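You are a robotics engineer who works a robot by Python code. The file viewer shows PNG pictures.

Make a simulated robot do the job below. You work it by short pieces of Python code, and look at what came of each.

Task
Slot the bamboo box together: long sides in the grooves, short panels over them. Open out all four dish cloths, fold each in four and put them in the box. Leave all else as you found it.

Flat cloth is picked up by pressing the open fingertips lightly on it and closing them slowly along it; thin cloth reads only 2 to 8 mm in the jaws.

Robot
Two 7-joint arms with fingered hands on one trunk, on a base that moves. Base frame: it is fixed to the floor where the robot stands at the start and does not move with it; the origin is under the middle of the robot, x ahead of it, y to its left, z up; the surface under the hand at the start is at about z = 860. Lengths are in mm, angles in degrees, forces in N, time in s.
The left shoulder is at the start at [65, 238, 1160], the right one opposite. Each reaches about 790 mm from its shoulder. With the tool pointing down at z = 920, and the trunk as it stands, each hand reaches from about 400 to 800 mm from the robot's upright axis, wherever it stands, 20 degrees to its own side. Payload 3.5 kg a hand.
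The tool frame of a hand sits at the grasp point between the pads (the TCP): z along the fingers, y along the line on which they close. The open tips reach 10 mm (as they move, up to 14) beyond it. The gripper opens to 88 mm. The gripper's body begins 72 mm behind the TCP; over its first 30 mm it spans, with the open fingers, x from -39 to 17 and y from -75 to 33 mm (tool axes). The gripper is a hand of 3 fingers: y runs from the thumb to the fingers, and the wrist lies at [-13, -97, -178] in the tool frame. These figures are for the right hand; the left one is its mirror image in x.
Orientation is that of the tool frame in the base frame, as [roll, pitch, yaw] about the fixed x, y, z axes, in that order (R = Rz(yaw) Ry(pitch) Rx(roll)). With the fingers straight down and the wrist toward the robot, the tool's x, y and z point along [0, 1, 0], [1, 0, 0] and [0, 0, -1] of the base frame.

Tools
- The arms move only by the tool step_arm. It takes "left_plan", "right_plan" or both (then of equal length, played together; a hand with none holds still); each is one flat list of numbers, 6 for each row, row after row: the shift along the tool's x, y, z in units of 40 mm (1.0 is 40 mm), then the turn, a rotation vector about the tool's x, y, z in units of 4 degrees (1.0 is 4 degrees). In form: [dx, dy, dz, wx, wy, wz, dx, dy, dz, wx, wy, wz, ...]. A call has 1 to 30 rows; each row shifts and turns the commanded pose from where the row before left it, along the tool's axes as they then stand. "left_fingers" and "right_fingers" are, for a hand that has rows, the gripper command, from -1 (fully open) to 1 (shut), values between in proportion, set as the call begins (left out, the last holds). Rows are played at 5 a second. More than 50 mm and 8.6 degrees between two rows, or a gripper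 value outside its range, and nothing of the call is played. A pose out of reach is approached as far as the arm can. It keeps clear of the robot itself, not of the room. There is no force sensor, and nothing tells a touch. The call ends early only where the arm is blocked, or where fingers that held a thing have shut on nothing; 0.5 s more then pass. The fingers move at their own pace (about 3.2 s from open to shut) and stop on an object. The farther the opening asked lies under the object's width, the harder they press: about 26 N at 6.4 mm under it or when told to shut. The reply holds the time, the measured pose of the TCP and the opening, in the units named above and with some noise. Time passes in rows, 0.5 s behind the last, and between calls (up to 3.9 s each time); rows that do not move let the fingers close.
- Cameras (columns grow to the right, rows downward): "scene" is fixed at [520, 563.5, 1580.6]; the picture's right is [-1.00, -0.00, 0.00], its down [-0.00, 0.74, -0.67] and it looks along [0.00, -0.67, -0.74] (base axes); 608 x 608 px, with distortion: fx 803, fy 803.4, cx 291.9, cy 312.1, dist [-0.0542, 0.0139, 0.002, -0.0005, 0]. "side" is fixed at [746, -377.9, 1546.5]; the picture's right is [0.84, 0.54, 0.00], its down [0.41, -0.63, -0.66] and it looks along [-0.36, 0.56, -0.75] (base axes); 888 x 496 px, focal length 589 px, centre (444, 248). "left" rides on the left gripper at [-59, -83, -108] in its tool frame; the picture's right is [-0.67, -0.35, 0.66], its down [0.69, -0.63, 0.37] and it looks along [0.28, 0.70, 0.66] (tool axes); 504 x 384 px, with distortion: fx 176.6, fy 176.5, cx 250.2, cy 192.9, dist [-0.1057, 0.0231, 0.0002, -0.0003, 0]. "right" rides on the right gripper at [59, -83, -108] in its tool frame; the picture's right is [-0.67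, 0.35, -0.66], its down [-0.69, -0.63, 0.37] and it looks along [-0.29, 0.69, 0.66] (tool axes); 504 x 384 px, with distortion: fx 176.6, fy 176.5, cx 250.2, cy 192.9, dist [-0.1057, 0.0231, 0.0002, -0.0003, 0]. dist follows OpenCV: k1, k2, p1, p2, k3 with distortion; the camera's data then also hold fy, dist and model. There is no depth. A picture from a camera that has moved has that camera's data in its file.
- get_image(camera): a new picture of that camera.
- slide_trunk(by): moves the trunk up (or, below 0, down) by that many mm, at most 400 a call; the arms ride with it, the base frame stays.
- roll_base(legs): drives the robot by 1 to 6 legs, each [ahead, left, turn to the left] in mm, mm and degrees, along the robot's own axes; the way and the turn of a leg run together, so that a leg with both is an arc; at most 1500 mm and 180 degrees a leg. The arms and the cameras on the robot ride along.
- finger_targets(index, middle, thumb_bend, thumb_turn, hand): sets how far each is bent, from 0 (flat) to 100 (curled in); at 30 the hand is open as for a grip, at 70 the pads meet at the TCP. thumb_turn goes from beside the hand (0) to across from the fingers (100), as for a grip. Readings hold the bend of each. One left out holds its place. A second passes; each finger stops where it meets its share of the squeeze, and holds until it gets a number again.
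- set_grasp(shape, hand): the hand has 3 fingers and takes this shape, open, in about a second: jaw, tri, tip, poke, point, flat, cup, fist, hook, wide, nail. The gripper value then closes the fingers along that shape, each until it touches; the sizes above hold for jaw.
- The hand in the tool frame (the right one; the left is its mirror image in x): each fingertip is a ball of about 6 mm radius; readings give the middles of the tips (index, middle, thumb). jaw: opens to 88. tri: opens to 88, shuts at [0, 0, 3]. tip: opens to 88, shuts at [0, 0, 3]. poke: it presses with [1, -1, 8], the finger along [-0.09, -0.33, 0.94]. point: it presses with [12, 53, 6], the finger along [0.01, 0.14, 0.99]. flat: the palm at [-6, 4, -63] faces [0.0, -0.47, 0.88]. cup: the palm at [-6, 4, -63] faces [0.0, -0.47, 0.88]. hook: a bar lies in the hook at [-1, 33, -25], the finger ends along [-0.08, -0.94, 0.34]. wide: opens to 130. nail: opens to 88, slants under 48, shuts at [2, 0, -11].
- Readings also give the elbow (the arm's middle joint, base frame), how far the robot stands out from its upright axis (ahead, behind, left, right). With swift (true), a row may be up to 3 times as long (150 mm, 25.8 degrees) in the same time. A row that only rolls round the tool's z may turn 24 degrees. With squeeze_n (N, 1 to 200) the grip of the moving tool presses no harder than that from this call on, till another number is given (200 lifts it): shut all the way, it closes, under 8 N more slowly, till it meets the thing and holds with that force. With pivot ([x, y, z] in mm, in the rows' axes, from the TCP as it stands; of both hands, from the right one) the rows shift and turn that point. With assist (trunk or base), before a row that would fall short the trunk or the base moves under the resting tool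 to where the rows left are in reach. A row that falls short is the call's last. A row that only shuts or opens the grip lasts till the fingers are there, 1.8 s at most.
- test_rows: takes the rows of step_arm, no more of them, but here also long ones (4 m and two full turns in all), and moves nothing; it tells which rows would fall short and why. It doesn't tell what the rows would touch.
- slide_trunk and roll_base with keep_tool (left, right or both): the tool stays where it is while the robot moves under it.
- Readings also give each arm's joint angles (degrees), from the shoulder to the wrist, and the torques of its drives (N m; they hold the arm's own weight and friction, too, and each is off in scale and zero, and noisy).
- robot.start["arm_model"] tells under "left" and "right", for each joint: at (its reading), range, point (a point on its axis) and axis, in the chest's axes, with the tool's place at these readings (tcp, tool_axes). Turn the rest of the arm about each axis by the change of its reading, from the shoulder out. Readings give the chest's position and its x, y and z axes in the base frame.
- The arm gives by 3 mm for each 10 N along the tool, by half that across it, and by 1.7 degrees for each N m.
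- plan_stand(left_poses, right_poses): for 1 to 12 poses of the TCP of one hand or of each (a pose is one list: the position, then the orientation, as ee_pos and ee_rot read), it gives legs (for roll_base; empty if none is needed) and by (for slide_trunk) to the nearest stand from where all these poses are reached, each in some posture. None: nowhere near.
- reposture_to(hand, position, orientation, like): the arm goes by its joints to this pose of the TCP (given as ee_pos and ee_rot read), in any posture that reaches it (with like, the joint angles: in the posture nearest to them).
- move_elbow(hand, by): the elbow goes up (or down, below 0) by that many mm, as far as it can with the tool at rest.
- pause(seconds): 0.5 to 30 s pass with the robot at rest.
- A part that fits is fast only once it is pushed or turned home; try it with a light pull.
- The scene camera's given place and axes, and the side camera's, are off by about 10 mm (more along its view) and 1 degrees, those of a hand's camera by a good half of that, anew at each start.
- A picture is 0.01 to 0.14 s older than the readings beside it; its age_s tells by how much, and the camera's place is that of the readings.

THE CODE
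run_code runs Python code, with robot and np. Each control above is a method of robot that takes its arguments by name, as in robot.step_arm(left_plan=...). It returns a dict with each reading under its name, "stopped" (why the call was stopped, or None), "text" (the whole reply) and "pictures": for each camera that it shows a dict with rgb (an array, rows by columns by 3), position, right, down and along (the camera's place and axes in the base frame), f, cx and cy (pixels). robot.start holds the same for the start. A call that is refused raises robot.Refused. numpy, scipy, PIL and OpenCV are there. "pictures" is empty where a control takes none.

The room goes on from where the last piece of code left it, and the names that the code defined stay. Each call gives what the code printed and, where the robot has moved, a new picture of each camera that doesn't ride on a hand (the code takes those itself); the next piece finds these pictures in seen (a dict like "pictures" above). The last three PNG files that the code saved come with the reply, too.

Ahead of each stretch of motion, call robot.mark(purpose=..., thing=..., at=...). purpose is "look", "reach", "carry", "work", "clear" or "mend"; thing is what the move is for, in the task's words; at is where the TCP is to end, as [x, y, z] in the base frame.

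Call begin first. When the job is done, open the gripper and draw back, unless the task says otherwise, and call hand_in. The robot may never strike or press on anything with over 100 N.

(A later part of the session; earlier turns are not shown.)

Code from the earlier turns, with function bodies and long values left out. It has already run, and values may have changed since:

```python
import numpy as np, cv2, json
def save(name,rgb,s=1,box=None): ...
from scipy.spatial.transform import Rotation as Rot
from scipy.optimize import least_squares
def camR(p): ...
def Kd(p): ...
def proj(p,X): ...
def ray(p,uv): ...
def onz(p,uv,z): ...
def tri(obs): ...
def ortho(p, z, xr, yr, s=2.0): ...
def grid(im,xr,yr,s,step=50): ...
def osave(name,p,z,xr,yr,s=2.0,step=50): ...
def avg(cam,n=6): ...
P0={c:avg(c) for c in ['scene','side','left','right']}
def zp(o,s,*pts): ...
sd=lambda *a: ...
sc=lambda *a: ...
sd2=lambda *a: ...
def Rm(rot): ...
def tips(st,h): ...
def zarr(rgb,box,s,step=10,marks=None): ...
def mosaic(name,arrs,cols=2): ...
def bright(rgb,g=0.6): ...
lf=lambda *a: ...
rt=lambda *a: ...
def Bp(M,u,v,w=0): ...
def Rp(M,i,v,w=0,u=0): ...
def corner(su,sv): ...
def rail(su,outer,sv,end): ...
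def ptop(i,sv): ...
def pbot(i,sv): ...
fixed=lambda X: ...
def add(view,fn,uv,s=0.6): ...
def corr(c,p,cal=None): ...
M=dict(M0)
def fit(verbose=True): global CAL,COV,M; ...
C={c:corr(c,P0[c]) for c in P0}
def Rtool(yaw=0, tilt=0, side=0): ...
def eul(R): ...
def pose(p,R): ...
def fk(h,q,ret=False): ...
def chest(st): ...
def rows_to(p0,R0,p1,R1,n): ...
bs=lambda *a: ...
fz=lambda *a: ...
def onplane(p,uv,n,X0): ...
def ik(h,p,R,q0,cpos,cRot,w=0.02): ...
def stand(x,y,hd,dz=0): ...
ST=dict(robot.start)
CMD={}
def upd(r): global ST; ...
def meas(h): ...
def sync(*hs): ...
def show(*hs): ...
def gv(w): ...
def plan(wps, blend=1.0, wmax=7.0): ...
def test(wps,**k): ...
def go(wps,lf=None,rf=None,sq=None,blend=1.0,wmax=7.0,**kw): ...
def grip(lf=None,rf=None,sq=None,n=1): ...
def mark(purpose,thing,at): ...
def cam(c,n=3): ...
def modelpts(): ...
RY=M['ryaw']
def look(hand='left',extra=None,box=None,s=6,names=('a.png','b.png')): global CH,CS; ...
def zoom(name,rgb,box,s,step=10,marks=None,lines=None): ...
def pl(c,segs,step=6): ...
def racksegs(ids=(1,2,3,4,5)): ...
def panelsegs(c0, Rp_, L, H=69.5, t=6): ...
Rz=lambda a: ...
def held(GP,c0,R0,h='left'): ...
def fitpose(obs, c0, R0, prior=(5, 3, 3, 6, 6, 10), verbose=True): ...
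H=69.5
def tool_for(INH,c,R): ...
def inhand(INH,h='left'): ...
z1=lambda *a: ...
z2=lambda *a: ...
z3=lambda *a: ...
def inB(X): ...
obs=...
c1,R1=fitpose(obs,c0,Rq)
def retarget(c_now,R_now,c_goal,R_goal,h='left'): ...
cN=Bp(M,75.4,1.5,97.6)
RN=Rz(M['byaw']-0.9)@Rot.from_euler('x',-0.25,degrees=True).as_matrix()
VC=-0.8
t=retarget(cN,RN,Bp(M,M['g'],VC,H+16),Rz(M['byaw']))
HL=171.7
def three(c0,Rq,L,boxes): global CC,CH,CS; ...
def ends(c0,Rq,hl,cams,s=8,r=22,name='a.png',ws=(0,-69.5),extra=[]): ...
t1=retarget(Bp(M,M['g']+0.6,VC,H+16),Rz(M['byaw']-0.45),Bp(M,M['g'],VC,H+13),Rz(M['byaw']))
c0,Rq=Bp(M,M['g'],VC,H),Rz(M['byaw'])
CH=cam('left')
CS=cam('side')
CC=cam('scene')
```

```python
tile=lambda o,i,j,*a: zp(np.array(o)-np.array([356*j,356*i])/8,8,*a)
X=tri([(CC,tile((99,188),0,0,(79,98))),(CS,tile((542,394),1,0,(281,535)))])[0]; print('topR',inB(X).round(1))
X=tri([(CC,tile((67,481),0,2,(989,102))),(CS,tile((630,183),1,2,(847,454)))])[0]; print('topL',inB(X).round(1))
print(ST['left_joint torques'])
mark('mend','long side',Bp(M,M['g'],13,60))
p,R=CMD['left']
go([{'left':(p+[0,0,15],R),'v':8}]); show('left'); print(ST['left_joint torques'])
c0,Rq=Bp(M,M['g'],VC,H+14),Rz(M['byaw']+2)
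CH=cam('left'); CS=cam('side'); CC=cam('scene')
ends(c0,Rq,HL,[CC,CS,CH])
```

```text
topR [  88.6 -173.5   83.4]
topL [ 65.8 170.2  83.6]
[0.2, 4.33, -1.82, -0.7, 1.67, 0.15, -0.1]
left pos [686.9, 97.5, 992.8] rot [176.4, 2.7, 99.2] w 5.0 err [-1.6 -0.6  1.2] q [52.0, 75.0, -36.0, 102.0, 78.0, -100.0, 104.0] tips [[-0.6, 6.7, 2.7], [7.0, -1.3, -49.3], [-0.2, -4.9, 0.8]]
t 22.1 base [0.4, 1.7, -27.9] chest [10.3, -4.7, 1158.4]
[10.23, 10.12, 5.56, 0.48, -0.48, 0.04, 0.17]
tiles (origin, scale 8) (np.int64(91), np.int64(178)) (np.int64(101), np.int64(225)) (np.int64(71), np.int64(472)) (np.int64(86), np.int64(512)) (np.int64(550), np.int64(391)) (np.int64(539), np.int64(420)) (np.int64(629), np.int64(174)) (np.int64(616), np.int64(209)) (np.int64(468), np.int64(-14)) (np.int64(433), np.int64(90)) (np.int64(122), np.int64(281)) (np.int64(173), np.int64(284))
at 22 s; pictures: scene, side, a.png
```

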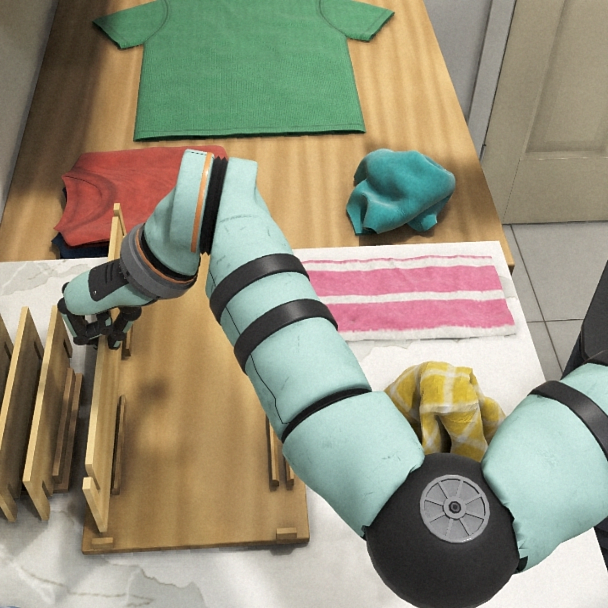

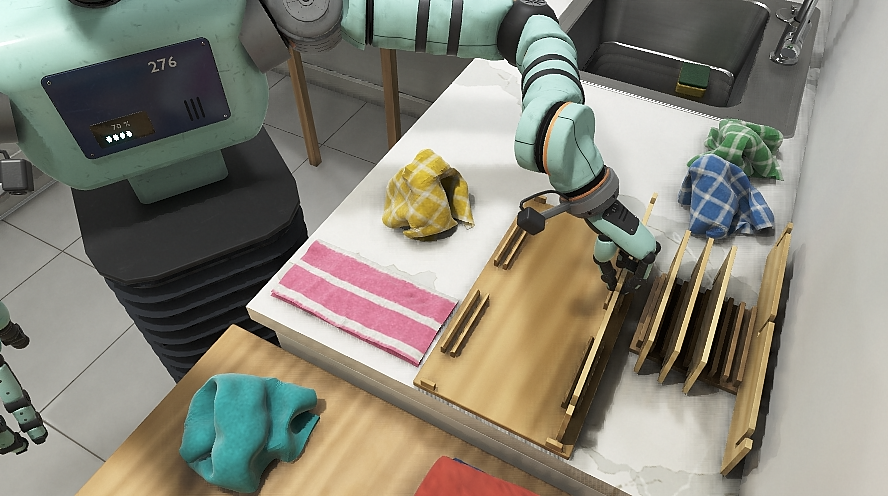

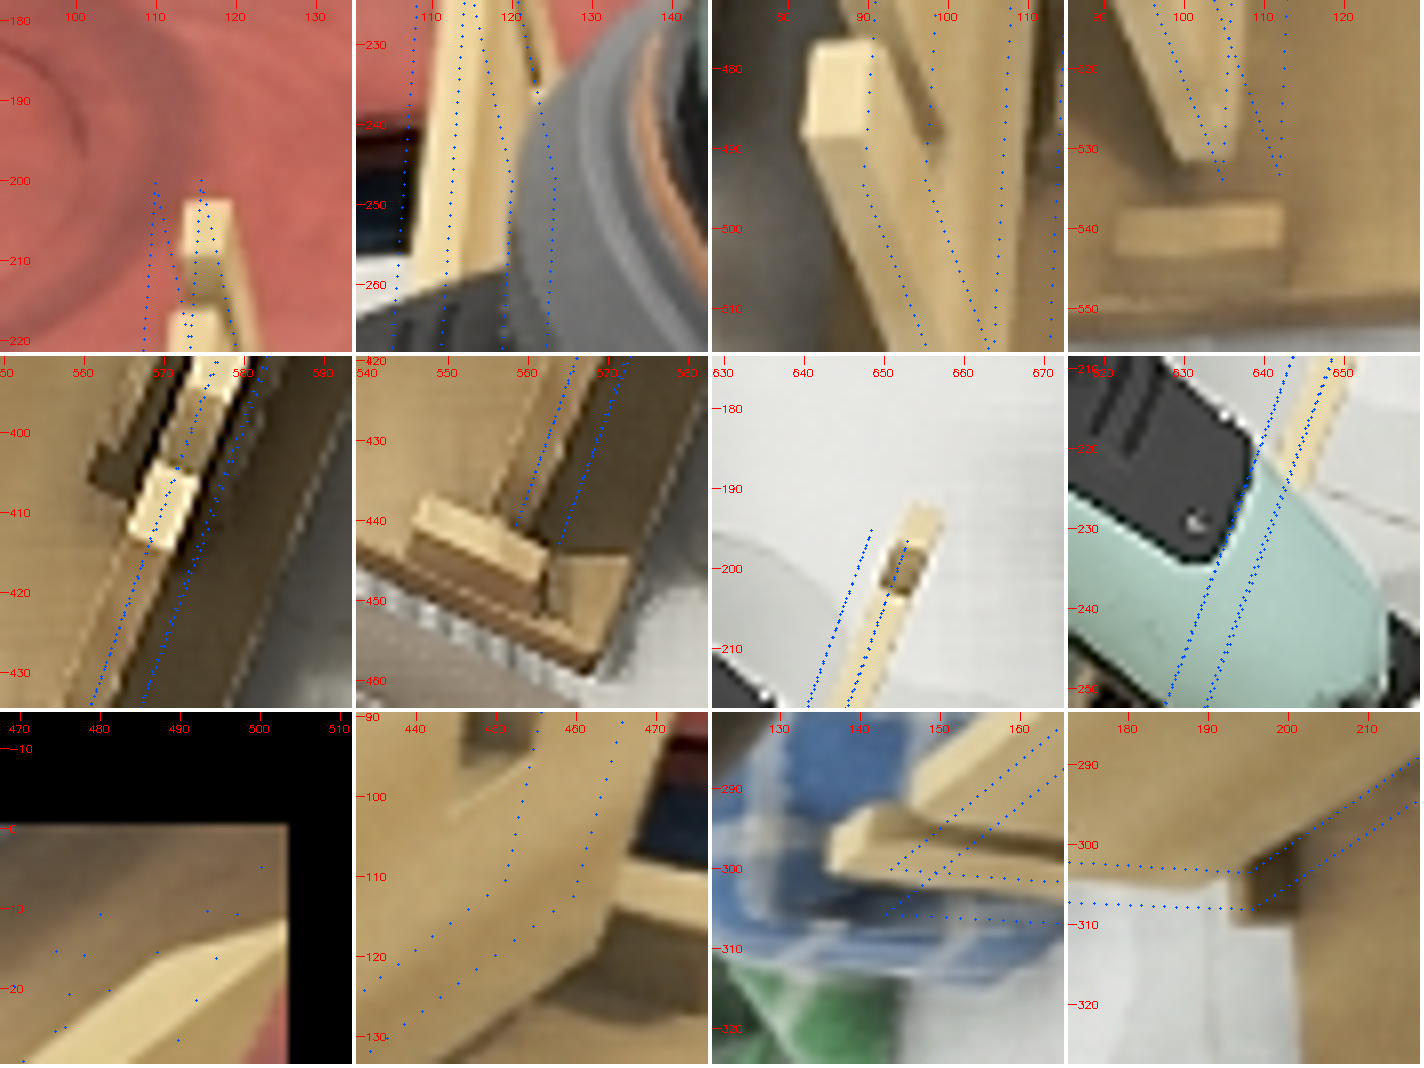

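```python
X=tri([(CC,tile((91,178),0,0,(208,200))),(CS,tile((550,391),1,0,(149,543)))])[0]; print('topR',inB(X).round(1))
X=tri([(CC,tile((71,472),0,2,(835,137))),(CS,tile((629,174),1,2,(927,507)))])[0]; print('topL',inB(X).round(1))
def gray(a): return cv2.cvtColor(a,cv2.COLOR_RGB2GRAY).astype(np.float32)
def feat(a):
    g=gray(a); return cv2.GaussianBlur(g,(0,0),0.8)-cv2.GaussianBlur(g,(0,0),3)
def track(a,b,uv,r=7,s=8):
    x,y=np.round(uv).astype(int); A=feat(a);B=feat(b)
    t=A[y-r:y+r+1,x-r:x+r+1]; w=B[y-r-s:y+r+s+1,x-r-s:x+r+s+1]
    t=cv2.resize(t,None,fx=5,fy=5,interpolation=cv2.INTER_CUBIC); w=cv2.resize(w,None,fx=5,fy=5,interpolation=cv2.INTER_CUBIC)
    m=cv2.matchTemplate(w,t,cv2.TM_CCOEFF_NORMED); _,mx,_,l=cv2.minMaxLoc(m)
    return np.array(l)/5-s,mx
def boardshift(cams,verbose=True):
    A=[];b=[]
    for nm,c in cams:
        for f in [corner(a,b_) for a in(-1,1) for b_ in(-1,1)]+[rail(a,0,b_,e) for a in(-1,1) for b_ in(-1,1) for e in(1,2)]:
            X=f(MI); uv=proj(c,X); d,mx=track(P0[nm]['rgb'],c['rgb'],uv)
            if mx>0.85:
                Y=onz(c,uv+d,X[2]); r=X-Bp(MI,0,0); A+=[[1,0,-r[1]],[0,1,r[0]]]; b+=list((Y-X)[:2])
    A=np.array(A);b=np.array(b); s=least_squares(lambda x:A@x-b,np.zeros(3),loss='soft_l1',f_scale=0.3)
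    x=s.x; print('board shift',x[:2].round(2),np.degrees(x[2]).round(2),'n',len(b)//2,'rms',np.std(s.fun).round(2))
    M['bx']=MI['bx']+x[0]; M['by']=MI['by']+x[1]; M['byaw']=MI['byaw']+np.degrees(x[2])
MI=dict(M)
boardshift([('scene',CC),('side',CS)])
zoom('a.png',bright(CH['rgb'],.8),(170,60,504,340),4)
zoom('b.png',bright(P0['scene']['rgb'],.8),(255,470,305,495),20)
```

```text
topR [  80.6 -173.2   79.4]
topL [ 75.7 170.3  92.3]
board shift [-0.66  0.01] 0.01 n 6 rms 0.13
at 22 s; pictures: a.png, b.png
```

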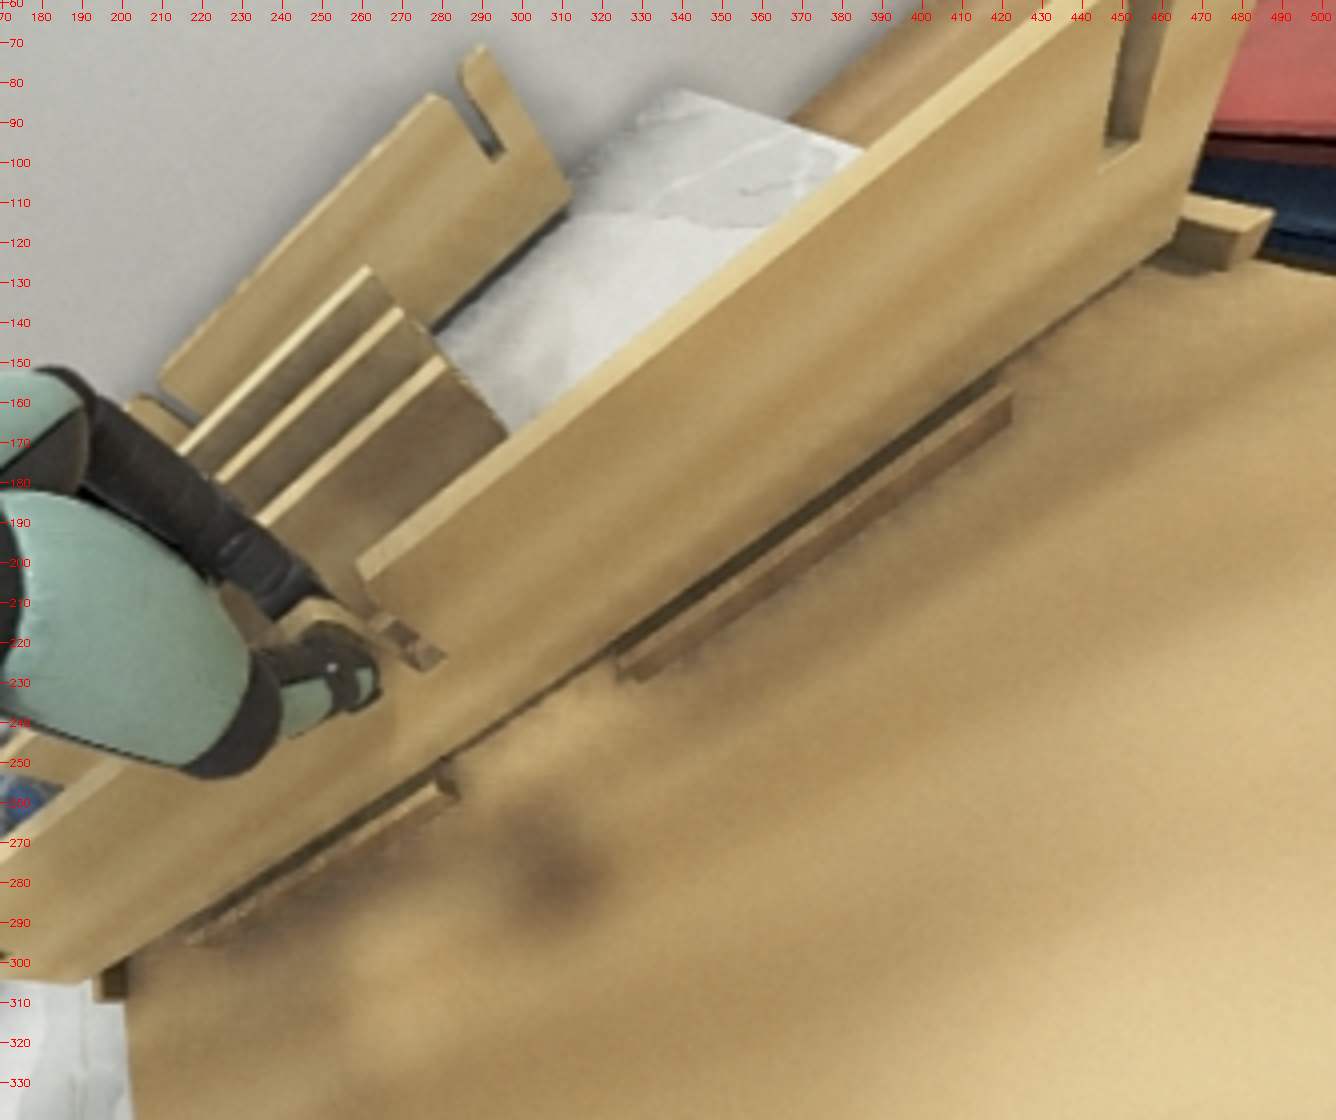

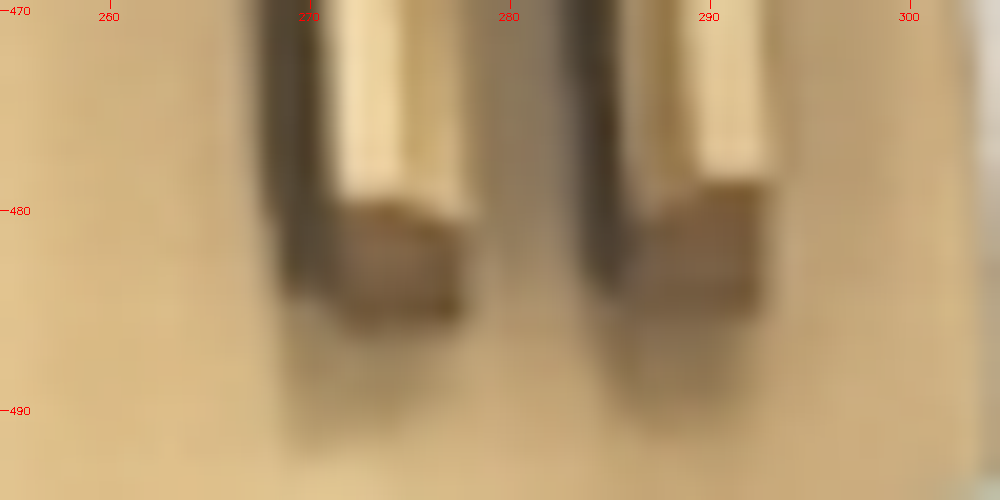

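```python
mark('carry','long side',Bp(M,M['g'],13,57))
p,R=CMD['left']; ex=Rz(M['byaw'])[:,0]; ey=Rz(M['byaw'])[:,1]
go([{'left':(p-1.1*ex+0.5*ey+[0,0,-1],Rz(-0.6)@R),'v':2},{'left':(p-1.1*ex+0.5*ey+[0,0,-8],Rz(-0.6)@R),'v':2.5}]); show('left'); print(ST['left_joint torques'])
c0,Rq=Bp(M,M['g'],VC,H+8),Rz(M['byaw'])
CH=cam('left'); CS=cam('side'); CC=cam('scene')
ends(c0,Rq,HL,[CC,CS,CH])
```

```text
left pos [685.6, 98.8, 986.0] rot [176.3, 2.7, 99.2] w 5.0 err [-1.8  0.3  2.4] q [51.0, 75.0, -36.0, 102.0, 76.0, -99.0, 104.0] tips [[-0.6, 6.7, 2.7], [7.0, -1.3, -49.3], [-0.2, -4.9, 0.8]]
t 23.4 base [0.3, 1.7, -27.9] chest [10.0, -4.3, 1158.6]
[10.22, 7.69, 4.79, 1.39, 0.1, 0.47, 0.23]
tiles (origin, scale 8) (np.int64(98), np.int64(182)) (np.int64(107), np.int64(229)) (np.int64(66), np.int64(477)) (np.int64(81), np.int64(515)) (np.int64(543), np.int64(390)) (np.int64(533), np.int64(419)) (np.int64(632), np.int64(178)) (np.int64(618), np.int64(213)) (np.int64(495), np.int64(-27)) (np.int64(444), np.int64(89)) (np.int64(122), np.int64(274)) (np.int64(173), np.int64(279))
at 23 s; pictures: scene, side, a.png
```

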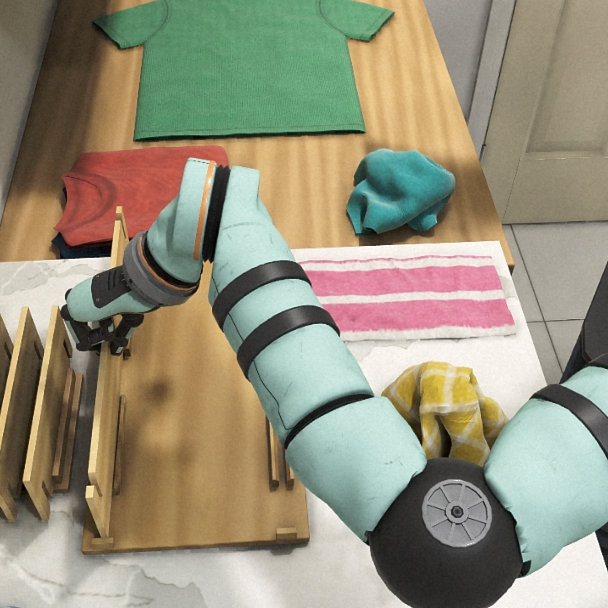

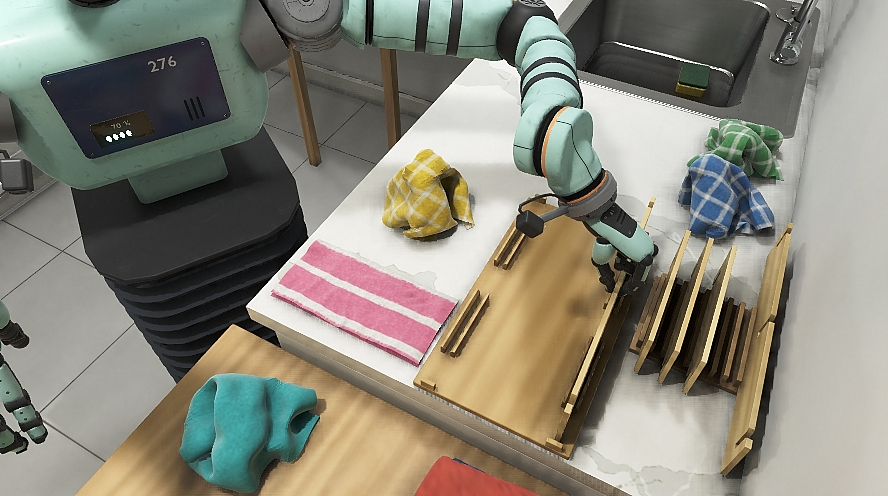

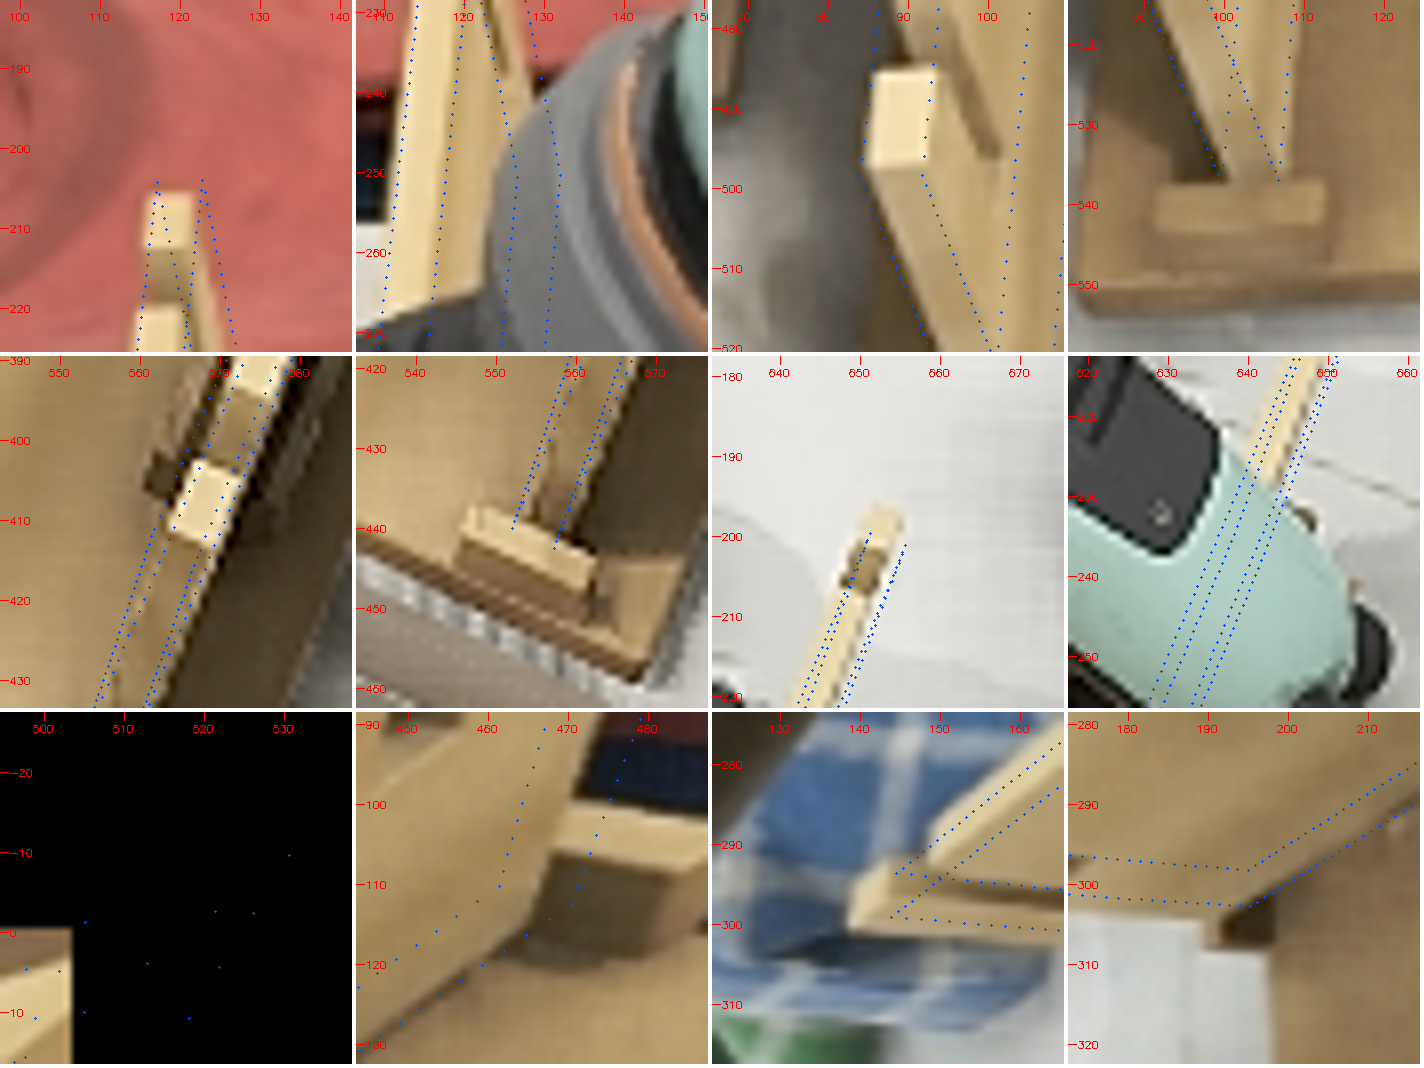

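```python
X=tri([(CC,tile((98,182),0,0,(168,192))),(CS,tile((543,390),1,0,(189,545)))])[0]; print('topR',inB(X).round(1))
X=tri([(CC,tile((66,477),0,2,(895,168))),(CS,tile((632,178),1,2,(887,507)))])[0]; print('topL',inB(X).round(1))
mosaic('a.png',[zoom(None,bright(CH['rgb'],.7),(175,285,215,320),16),zoom(None,bright(CH['rgb'],.7),(450,90,495,130),14),zoom(None,bright(CC['rgb'],.7),(85,520,125,555),16),zoom(None,bright(CS['rgb'],.7),(535,425,575,460),16)],2)
```

```text
topR [  79.3 -171.8   76.4]
topL [ 75.9 172.7  82.6]
at 23 s; pictures: a.png
```

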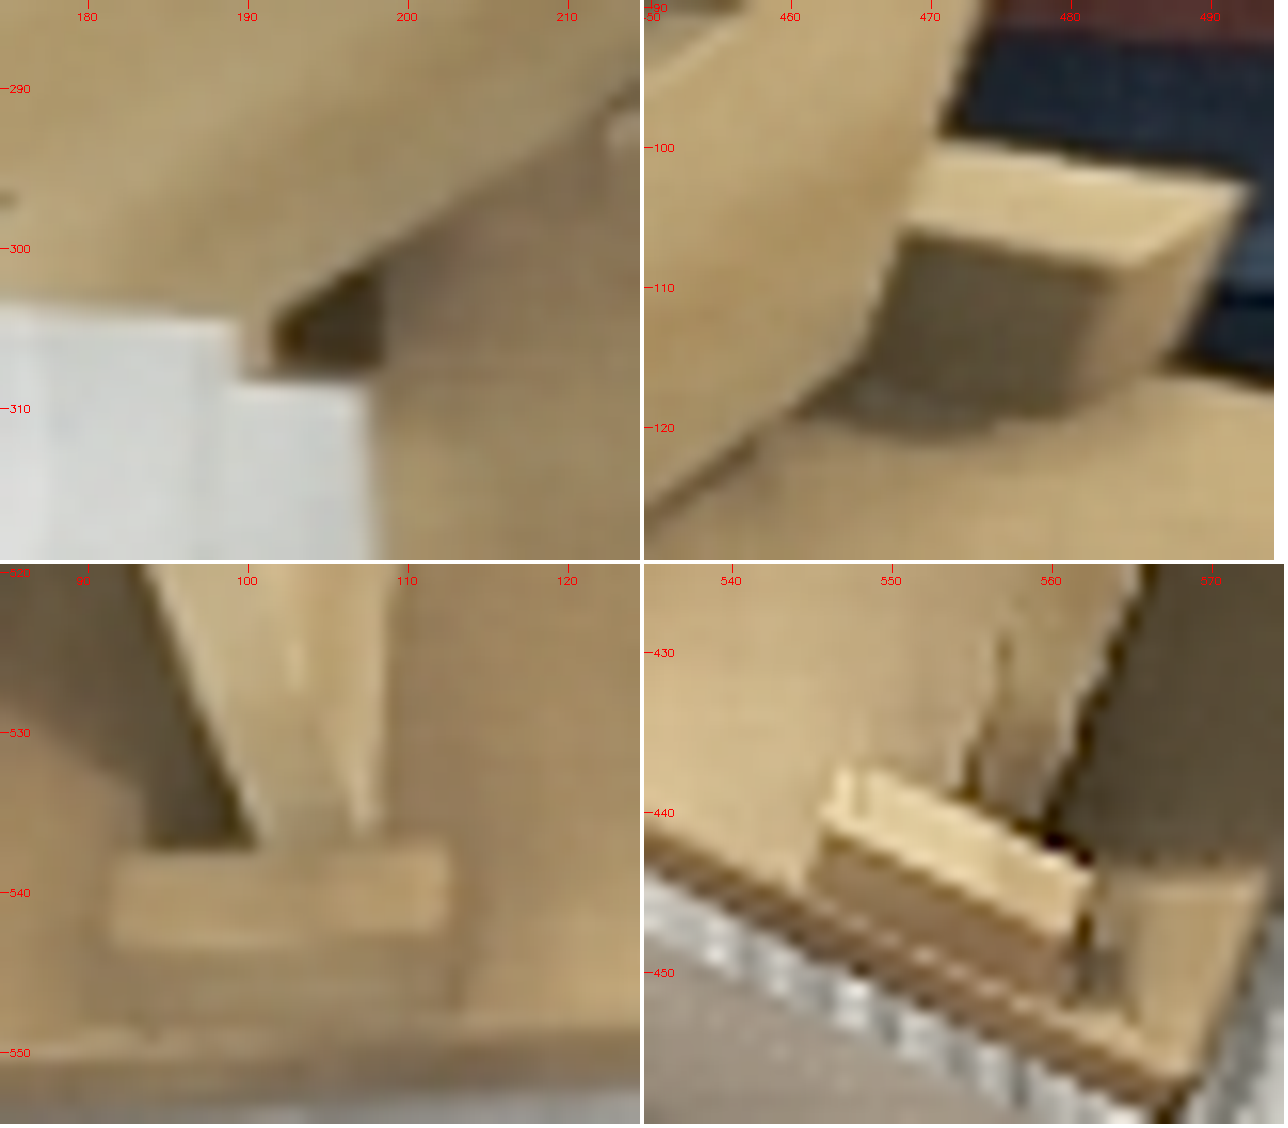

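```python
p,R=CMD['left']
go([{'left':(p-3.0*ey+[0,0,0.5],R),'v':1.5},{'left':(p-3.0*ey+[0,0,-5],R),'v':2.5}]); show('left'); print(ST['left_joint torques'])
c0,Rq=Bp(M,M['g'],VC,H+3),Rz(M['byaw'])
CH=cam('left'); CS=cam('side'); CC=cam('scene')
ends(c0,Rq,HL,[CC,CS,CH])
```

```text
left pos [686.3, 96.6, 982.4] rot [176.2, 2.8, 98.8] w 5.0 err [-1.4  1.1  3.8] q [51.0, 74.0, -36.0, 102.0, 76.0, -98.0, 104.0] tips [[-0.6, 6.7, 2.7], [7.0, -1.3, -49.3], [-0.3, -3.8, 0.4]]
t 24.8 base [0.3, 1.7, -27.9] chest [9.7, -3.9, 1158.5]
[8.73, 7.05, 4.02, 1.64, 0.47, 0.76, 0.23]
tiles (origin, scale 8) (np.int64(99), np.int64(186)) (np.int64(108), np.int64(232)) (np.int64(67), np.int64(480)) (np.int64(82), np.int64(518)) (np.int64(542), np.int64(393)) (np.int64(532), np.int64(421)) (np.int64(631), np.int64(181)) (np.int64(618), np.int64(216)) (np.int64(481), np.int64(-15)) (np.int64(440), np.int64(93)) (np.int64(122), np.int64(277)) (np.int64(173), np.int64(280))
at 25 s; pictures: scene, side, a.png
```

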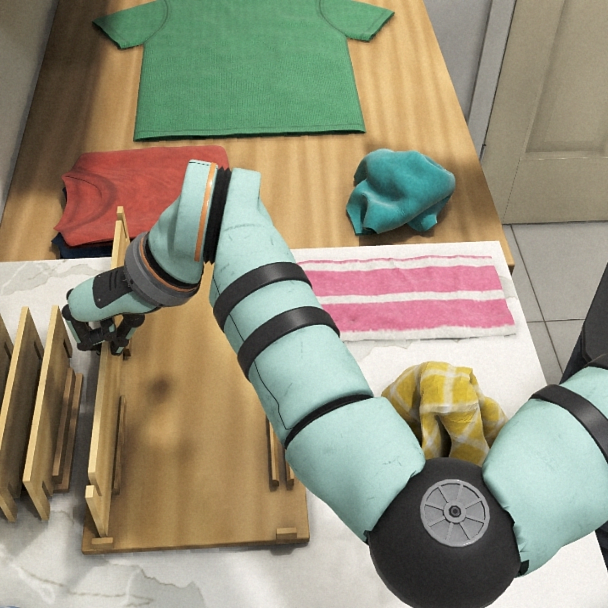

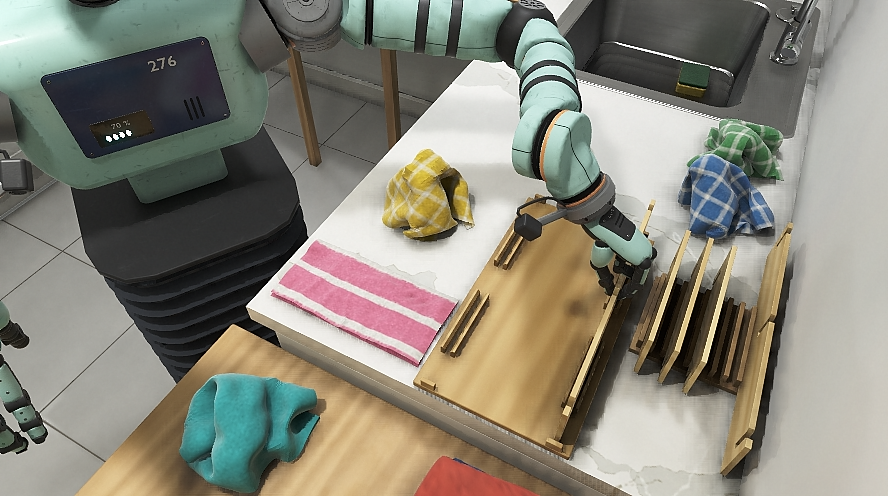

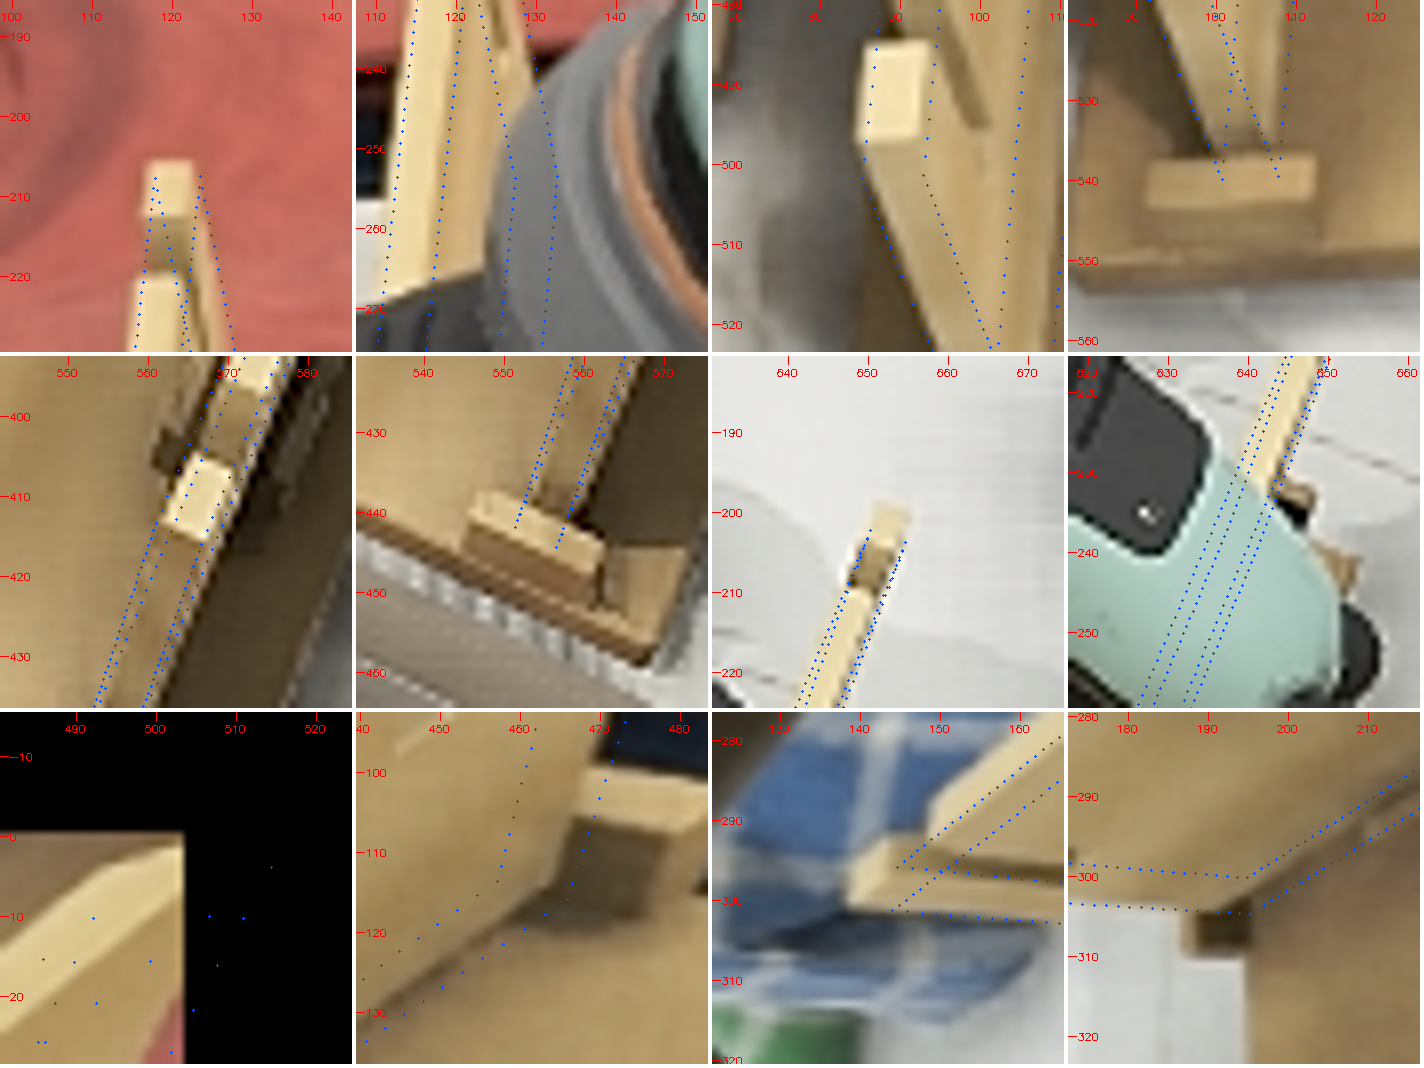

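```python
X=tri([(CC,tile((99,186),0,0,(169,160))),(CS,tile((542,393),1,0,(188,538)))])[0]; print('topR',inB(X).round(1))
X=tri([(CC,tile((67,480),0,2,(887,143))),(CS,tile((631,181),1,2,(893,506)))])[0]; print('topL',inB(X).round(1))
mark('work','long side',Bp(M,M['g'],13,55))
p,R=CMD['left']
go([{'left':(p+[0,0,-8],R),'v':2.5}]); show('left'); print(ST['left_joint torques'])
c0,Rq=Bp(M,M['g'],VC,H),Rz(M['byaw'])
CH=cam('left'); CS=cam('side'); CC=cam('scene')
ends(c0,Rq,HL,[CC,CS,CH])
```

```text
topR [  78.7 -173.7   74.6]
topL [ 76.8 170.8  79.3]
left pos [686.1, 94.7, 976.4] rot [176.1, 2.8, 98.8] w 5.0 err [-1.6 -0.8  5.8] q [50.0, 74.0, -36.0, 102.0, 74.0, -98.0, 104.0] tips [[-0.6, 6.7, 2.7], [7.0, -1.3, -49.3], [-0.3, -3.8, 0.4]]
t 26.2 base [0.3, 1.6, -27.9] chest [8.8, -5.1, 1158.6]
[5.52, 6.77, 2.05, 0.54, 0.67, 0.18, 0.1]
tiles (origin, scale 8) (np.int64(99), np.int64(188)) (np.int64(108), np.int64(234)) (np.int64(68), np.int64(481)) (np.int64(83), np.int64(519)) (np.int64(541), np.int64(394)) (np.int64(532), np.int64(422)) (np.int64(630), np.int64(183)) (np.int64(617), np.int64(217)) (np.int64(475), np.int64(-17)) (np.int64(436), np.int64(91)) (np.int64(119), np.int64(276)) (np.int64(170), np.int64(281))
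at 27 s; pictures: scene, side, a.png
```

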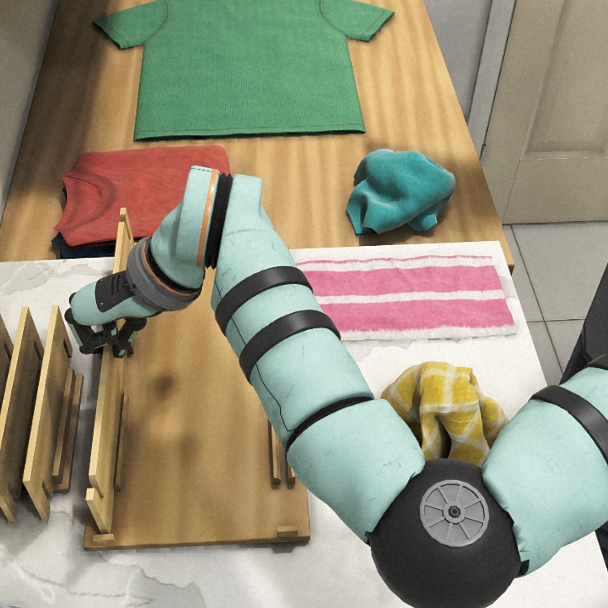

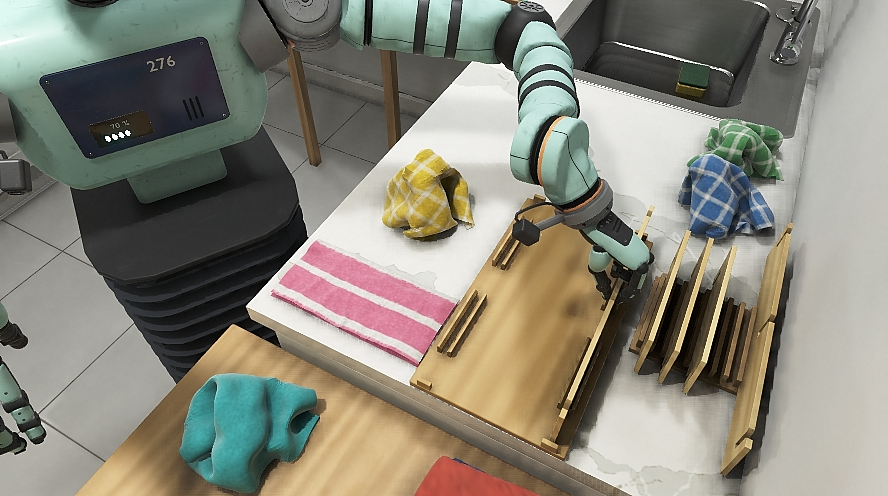

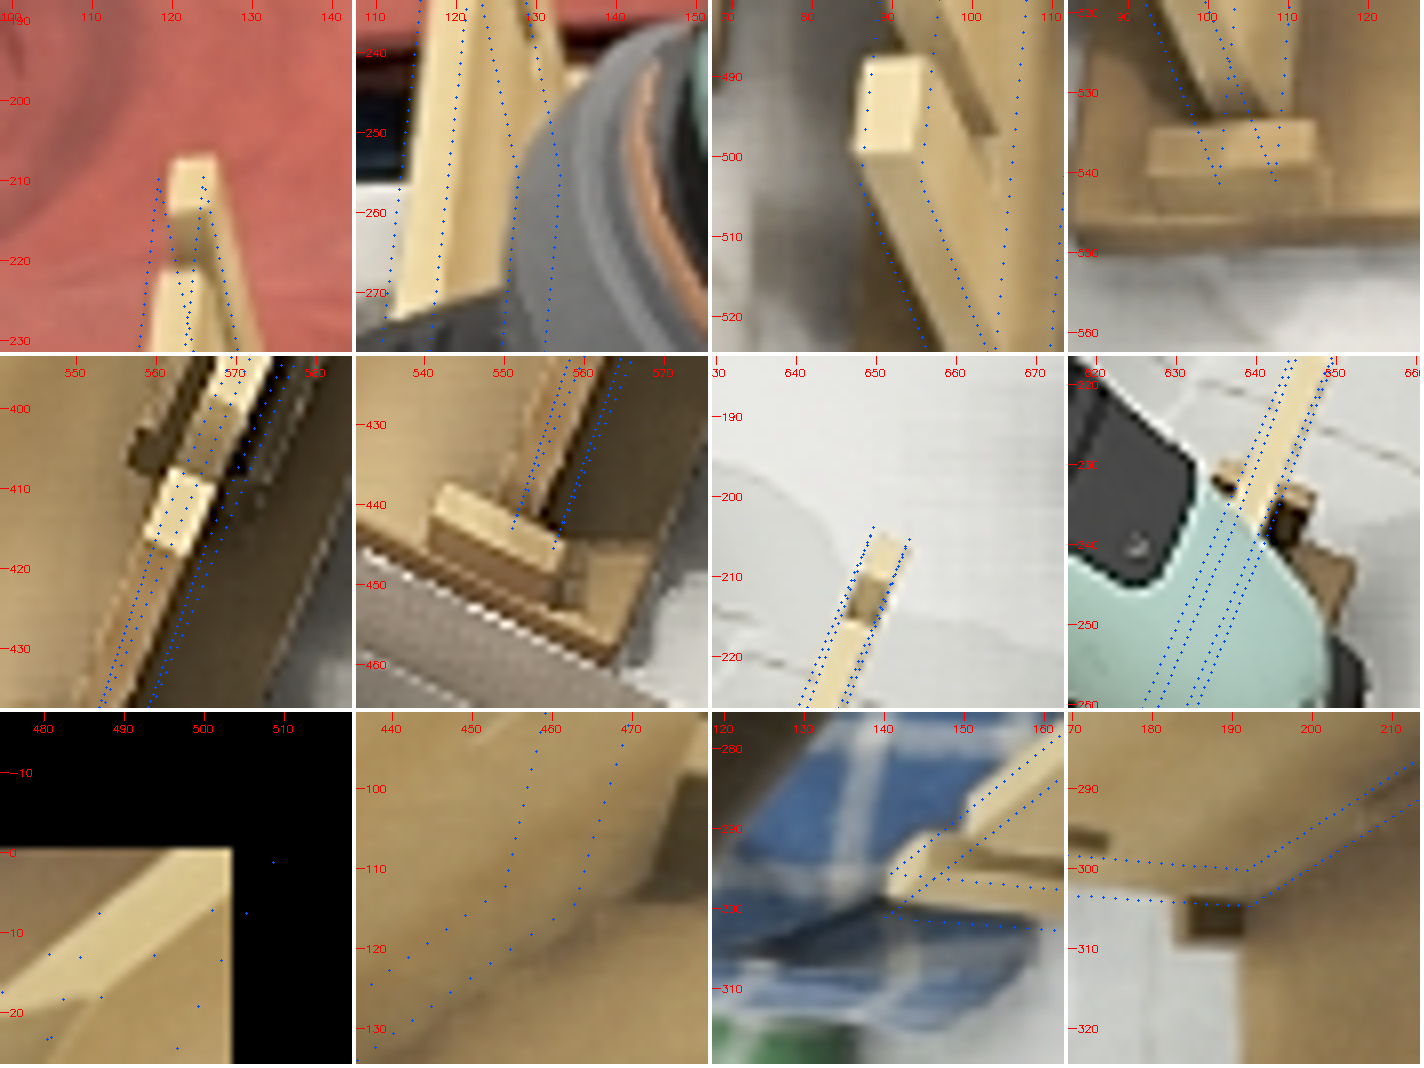

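```python
boardshift([('scene',CC),('side',CS)])
X=tri([(CC,tile((99,188),0,0,(194,155))),(CS,tile((541,394),1,0,(166,550)))])[0]; print('topR',inB(X).round(1))
X=tri([(CC,tile((68,481),0,2,(883,153))),(CS,tile((630,183),1,2,(893,536)))])[0]; print('topL',inB(X).round(1))
pL,RL=meas('left')
print('wall',[ (Rz(RY).T@(x-Rp(M,5,0))).round(1) for x in onz(C['side'],[(794.5,212),(800,150),(741,482)],910)])
zoom('a.png',bright(CS['rgb'],.8),(700,120,860,496),4)
```

```text
board shift [-2.93 -2.66] -0.55 n 6 rms 0.12
topR [  80.4 -172.6   70.6]
topL [ 79.  171.8  71.2]
wall [array([ 24.5, 294.4, -78. ]), array([ 15.5, 456.2, -78. ]), array([  21.3, -166.1,  -78. ])]
at 27 s; pictures: a.png
```

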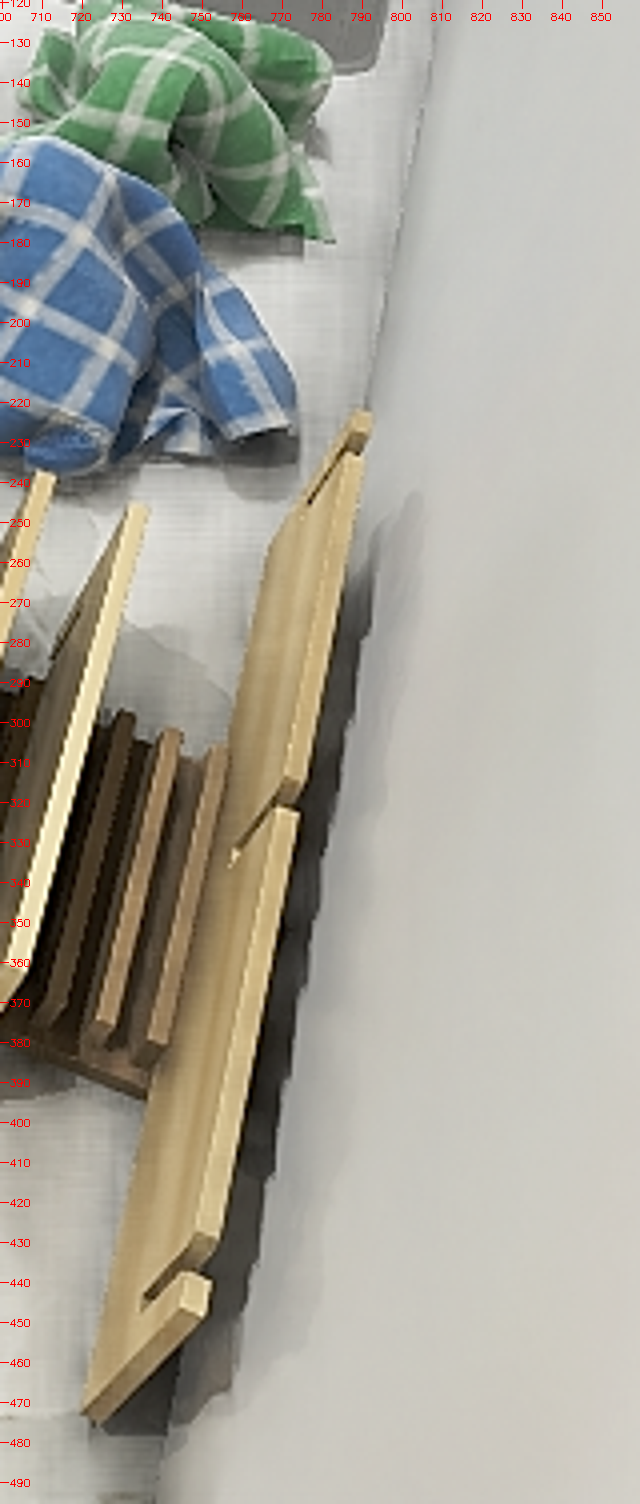

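```python
inR=lambda x:(Rz(RY).T@(x-Rp(M,5,0)))
print('wall side',[inR(x).round(1) for x in onz(C['side'],[(791.5,219),(807,130),(739.3,490),(797.8,180)],910)])
print(ST['left_bend'])
pL,RL=meas('left')
a=zoom(None,bright(CC['rgb'],.5),(55,280,165,370),8,marks=proj(CC,tips(ST,'left')))
b=zoom(None,bright(CS['rgb'],.5),(575,225,665,315),8,marks=proj(CS,tips(ST,'left')))
mosaic('a.png',[a,b],2)
zoom('b.png',bright(CH['rgb'],.8),(190,50,420,200),6,lines=pl(CH,[(Rp(M,5,-240,-78,u),Rp(M,5,-100,-78,u)) for u in (20,30)]+racksegs([5]),4))
```

```text
wall side [array([ 22.2, 276.4, -78. ]), array([ 20.2, 520.5, -78. ]), array([  21.1, -175.6,  -78. ]), array([ 20.7, 374.1, -78. ])]
[70.0, 100.0, 69.0, 100.0]
at 27 s; pictures: a.png, b.png
```

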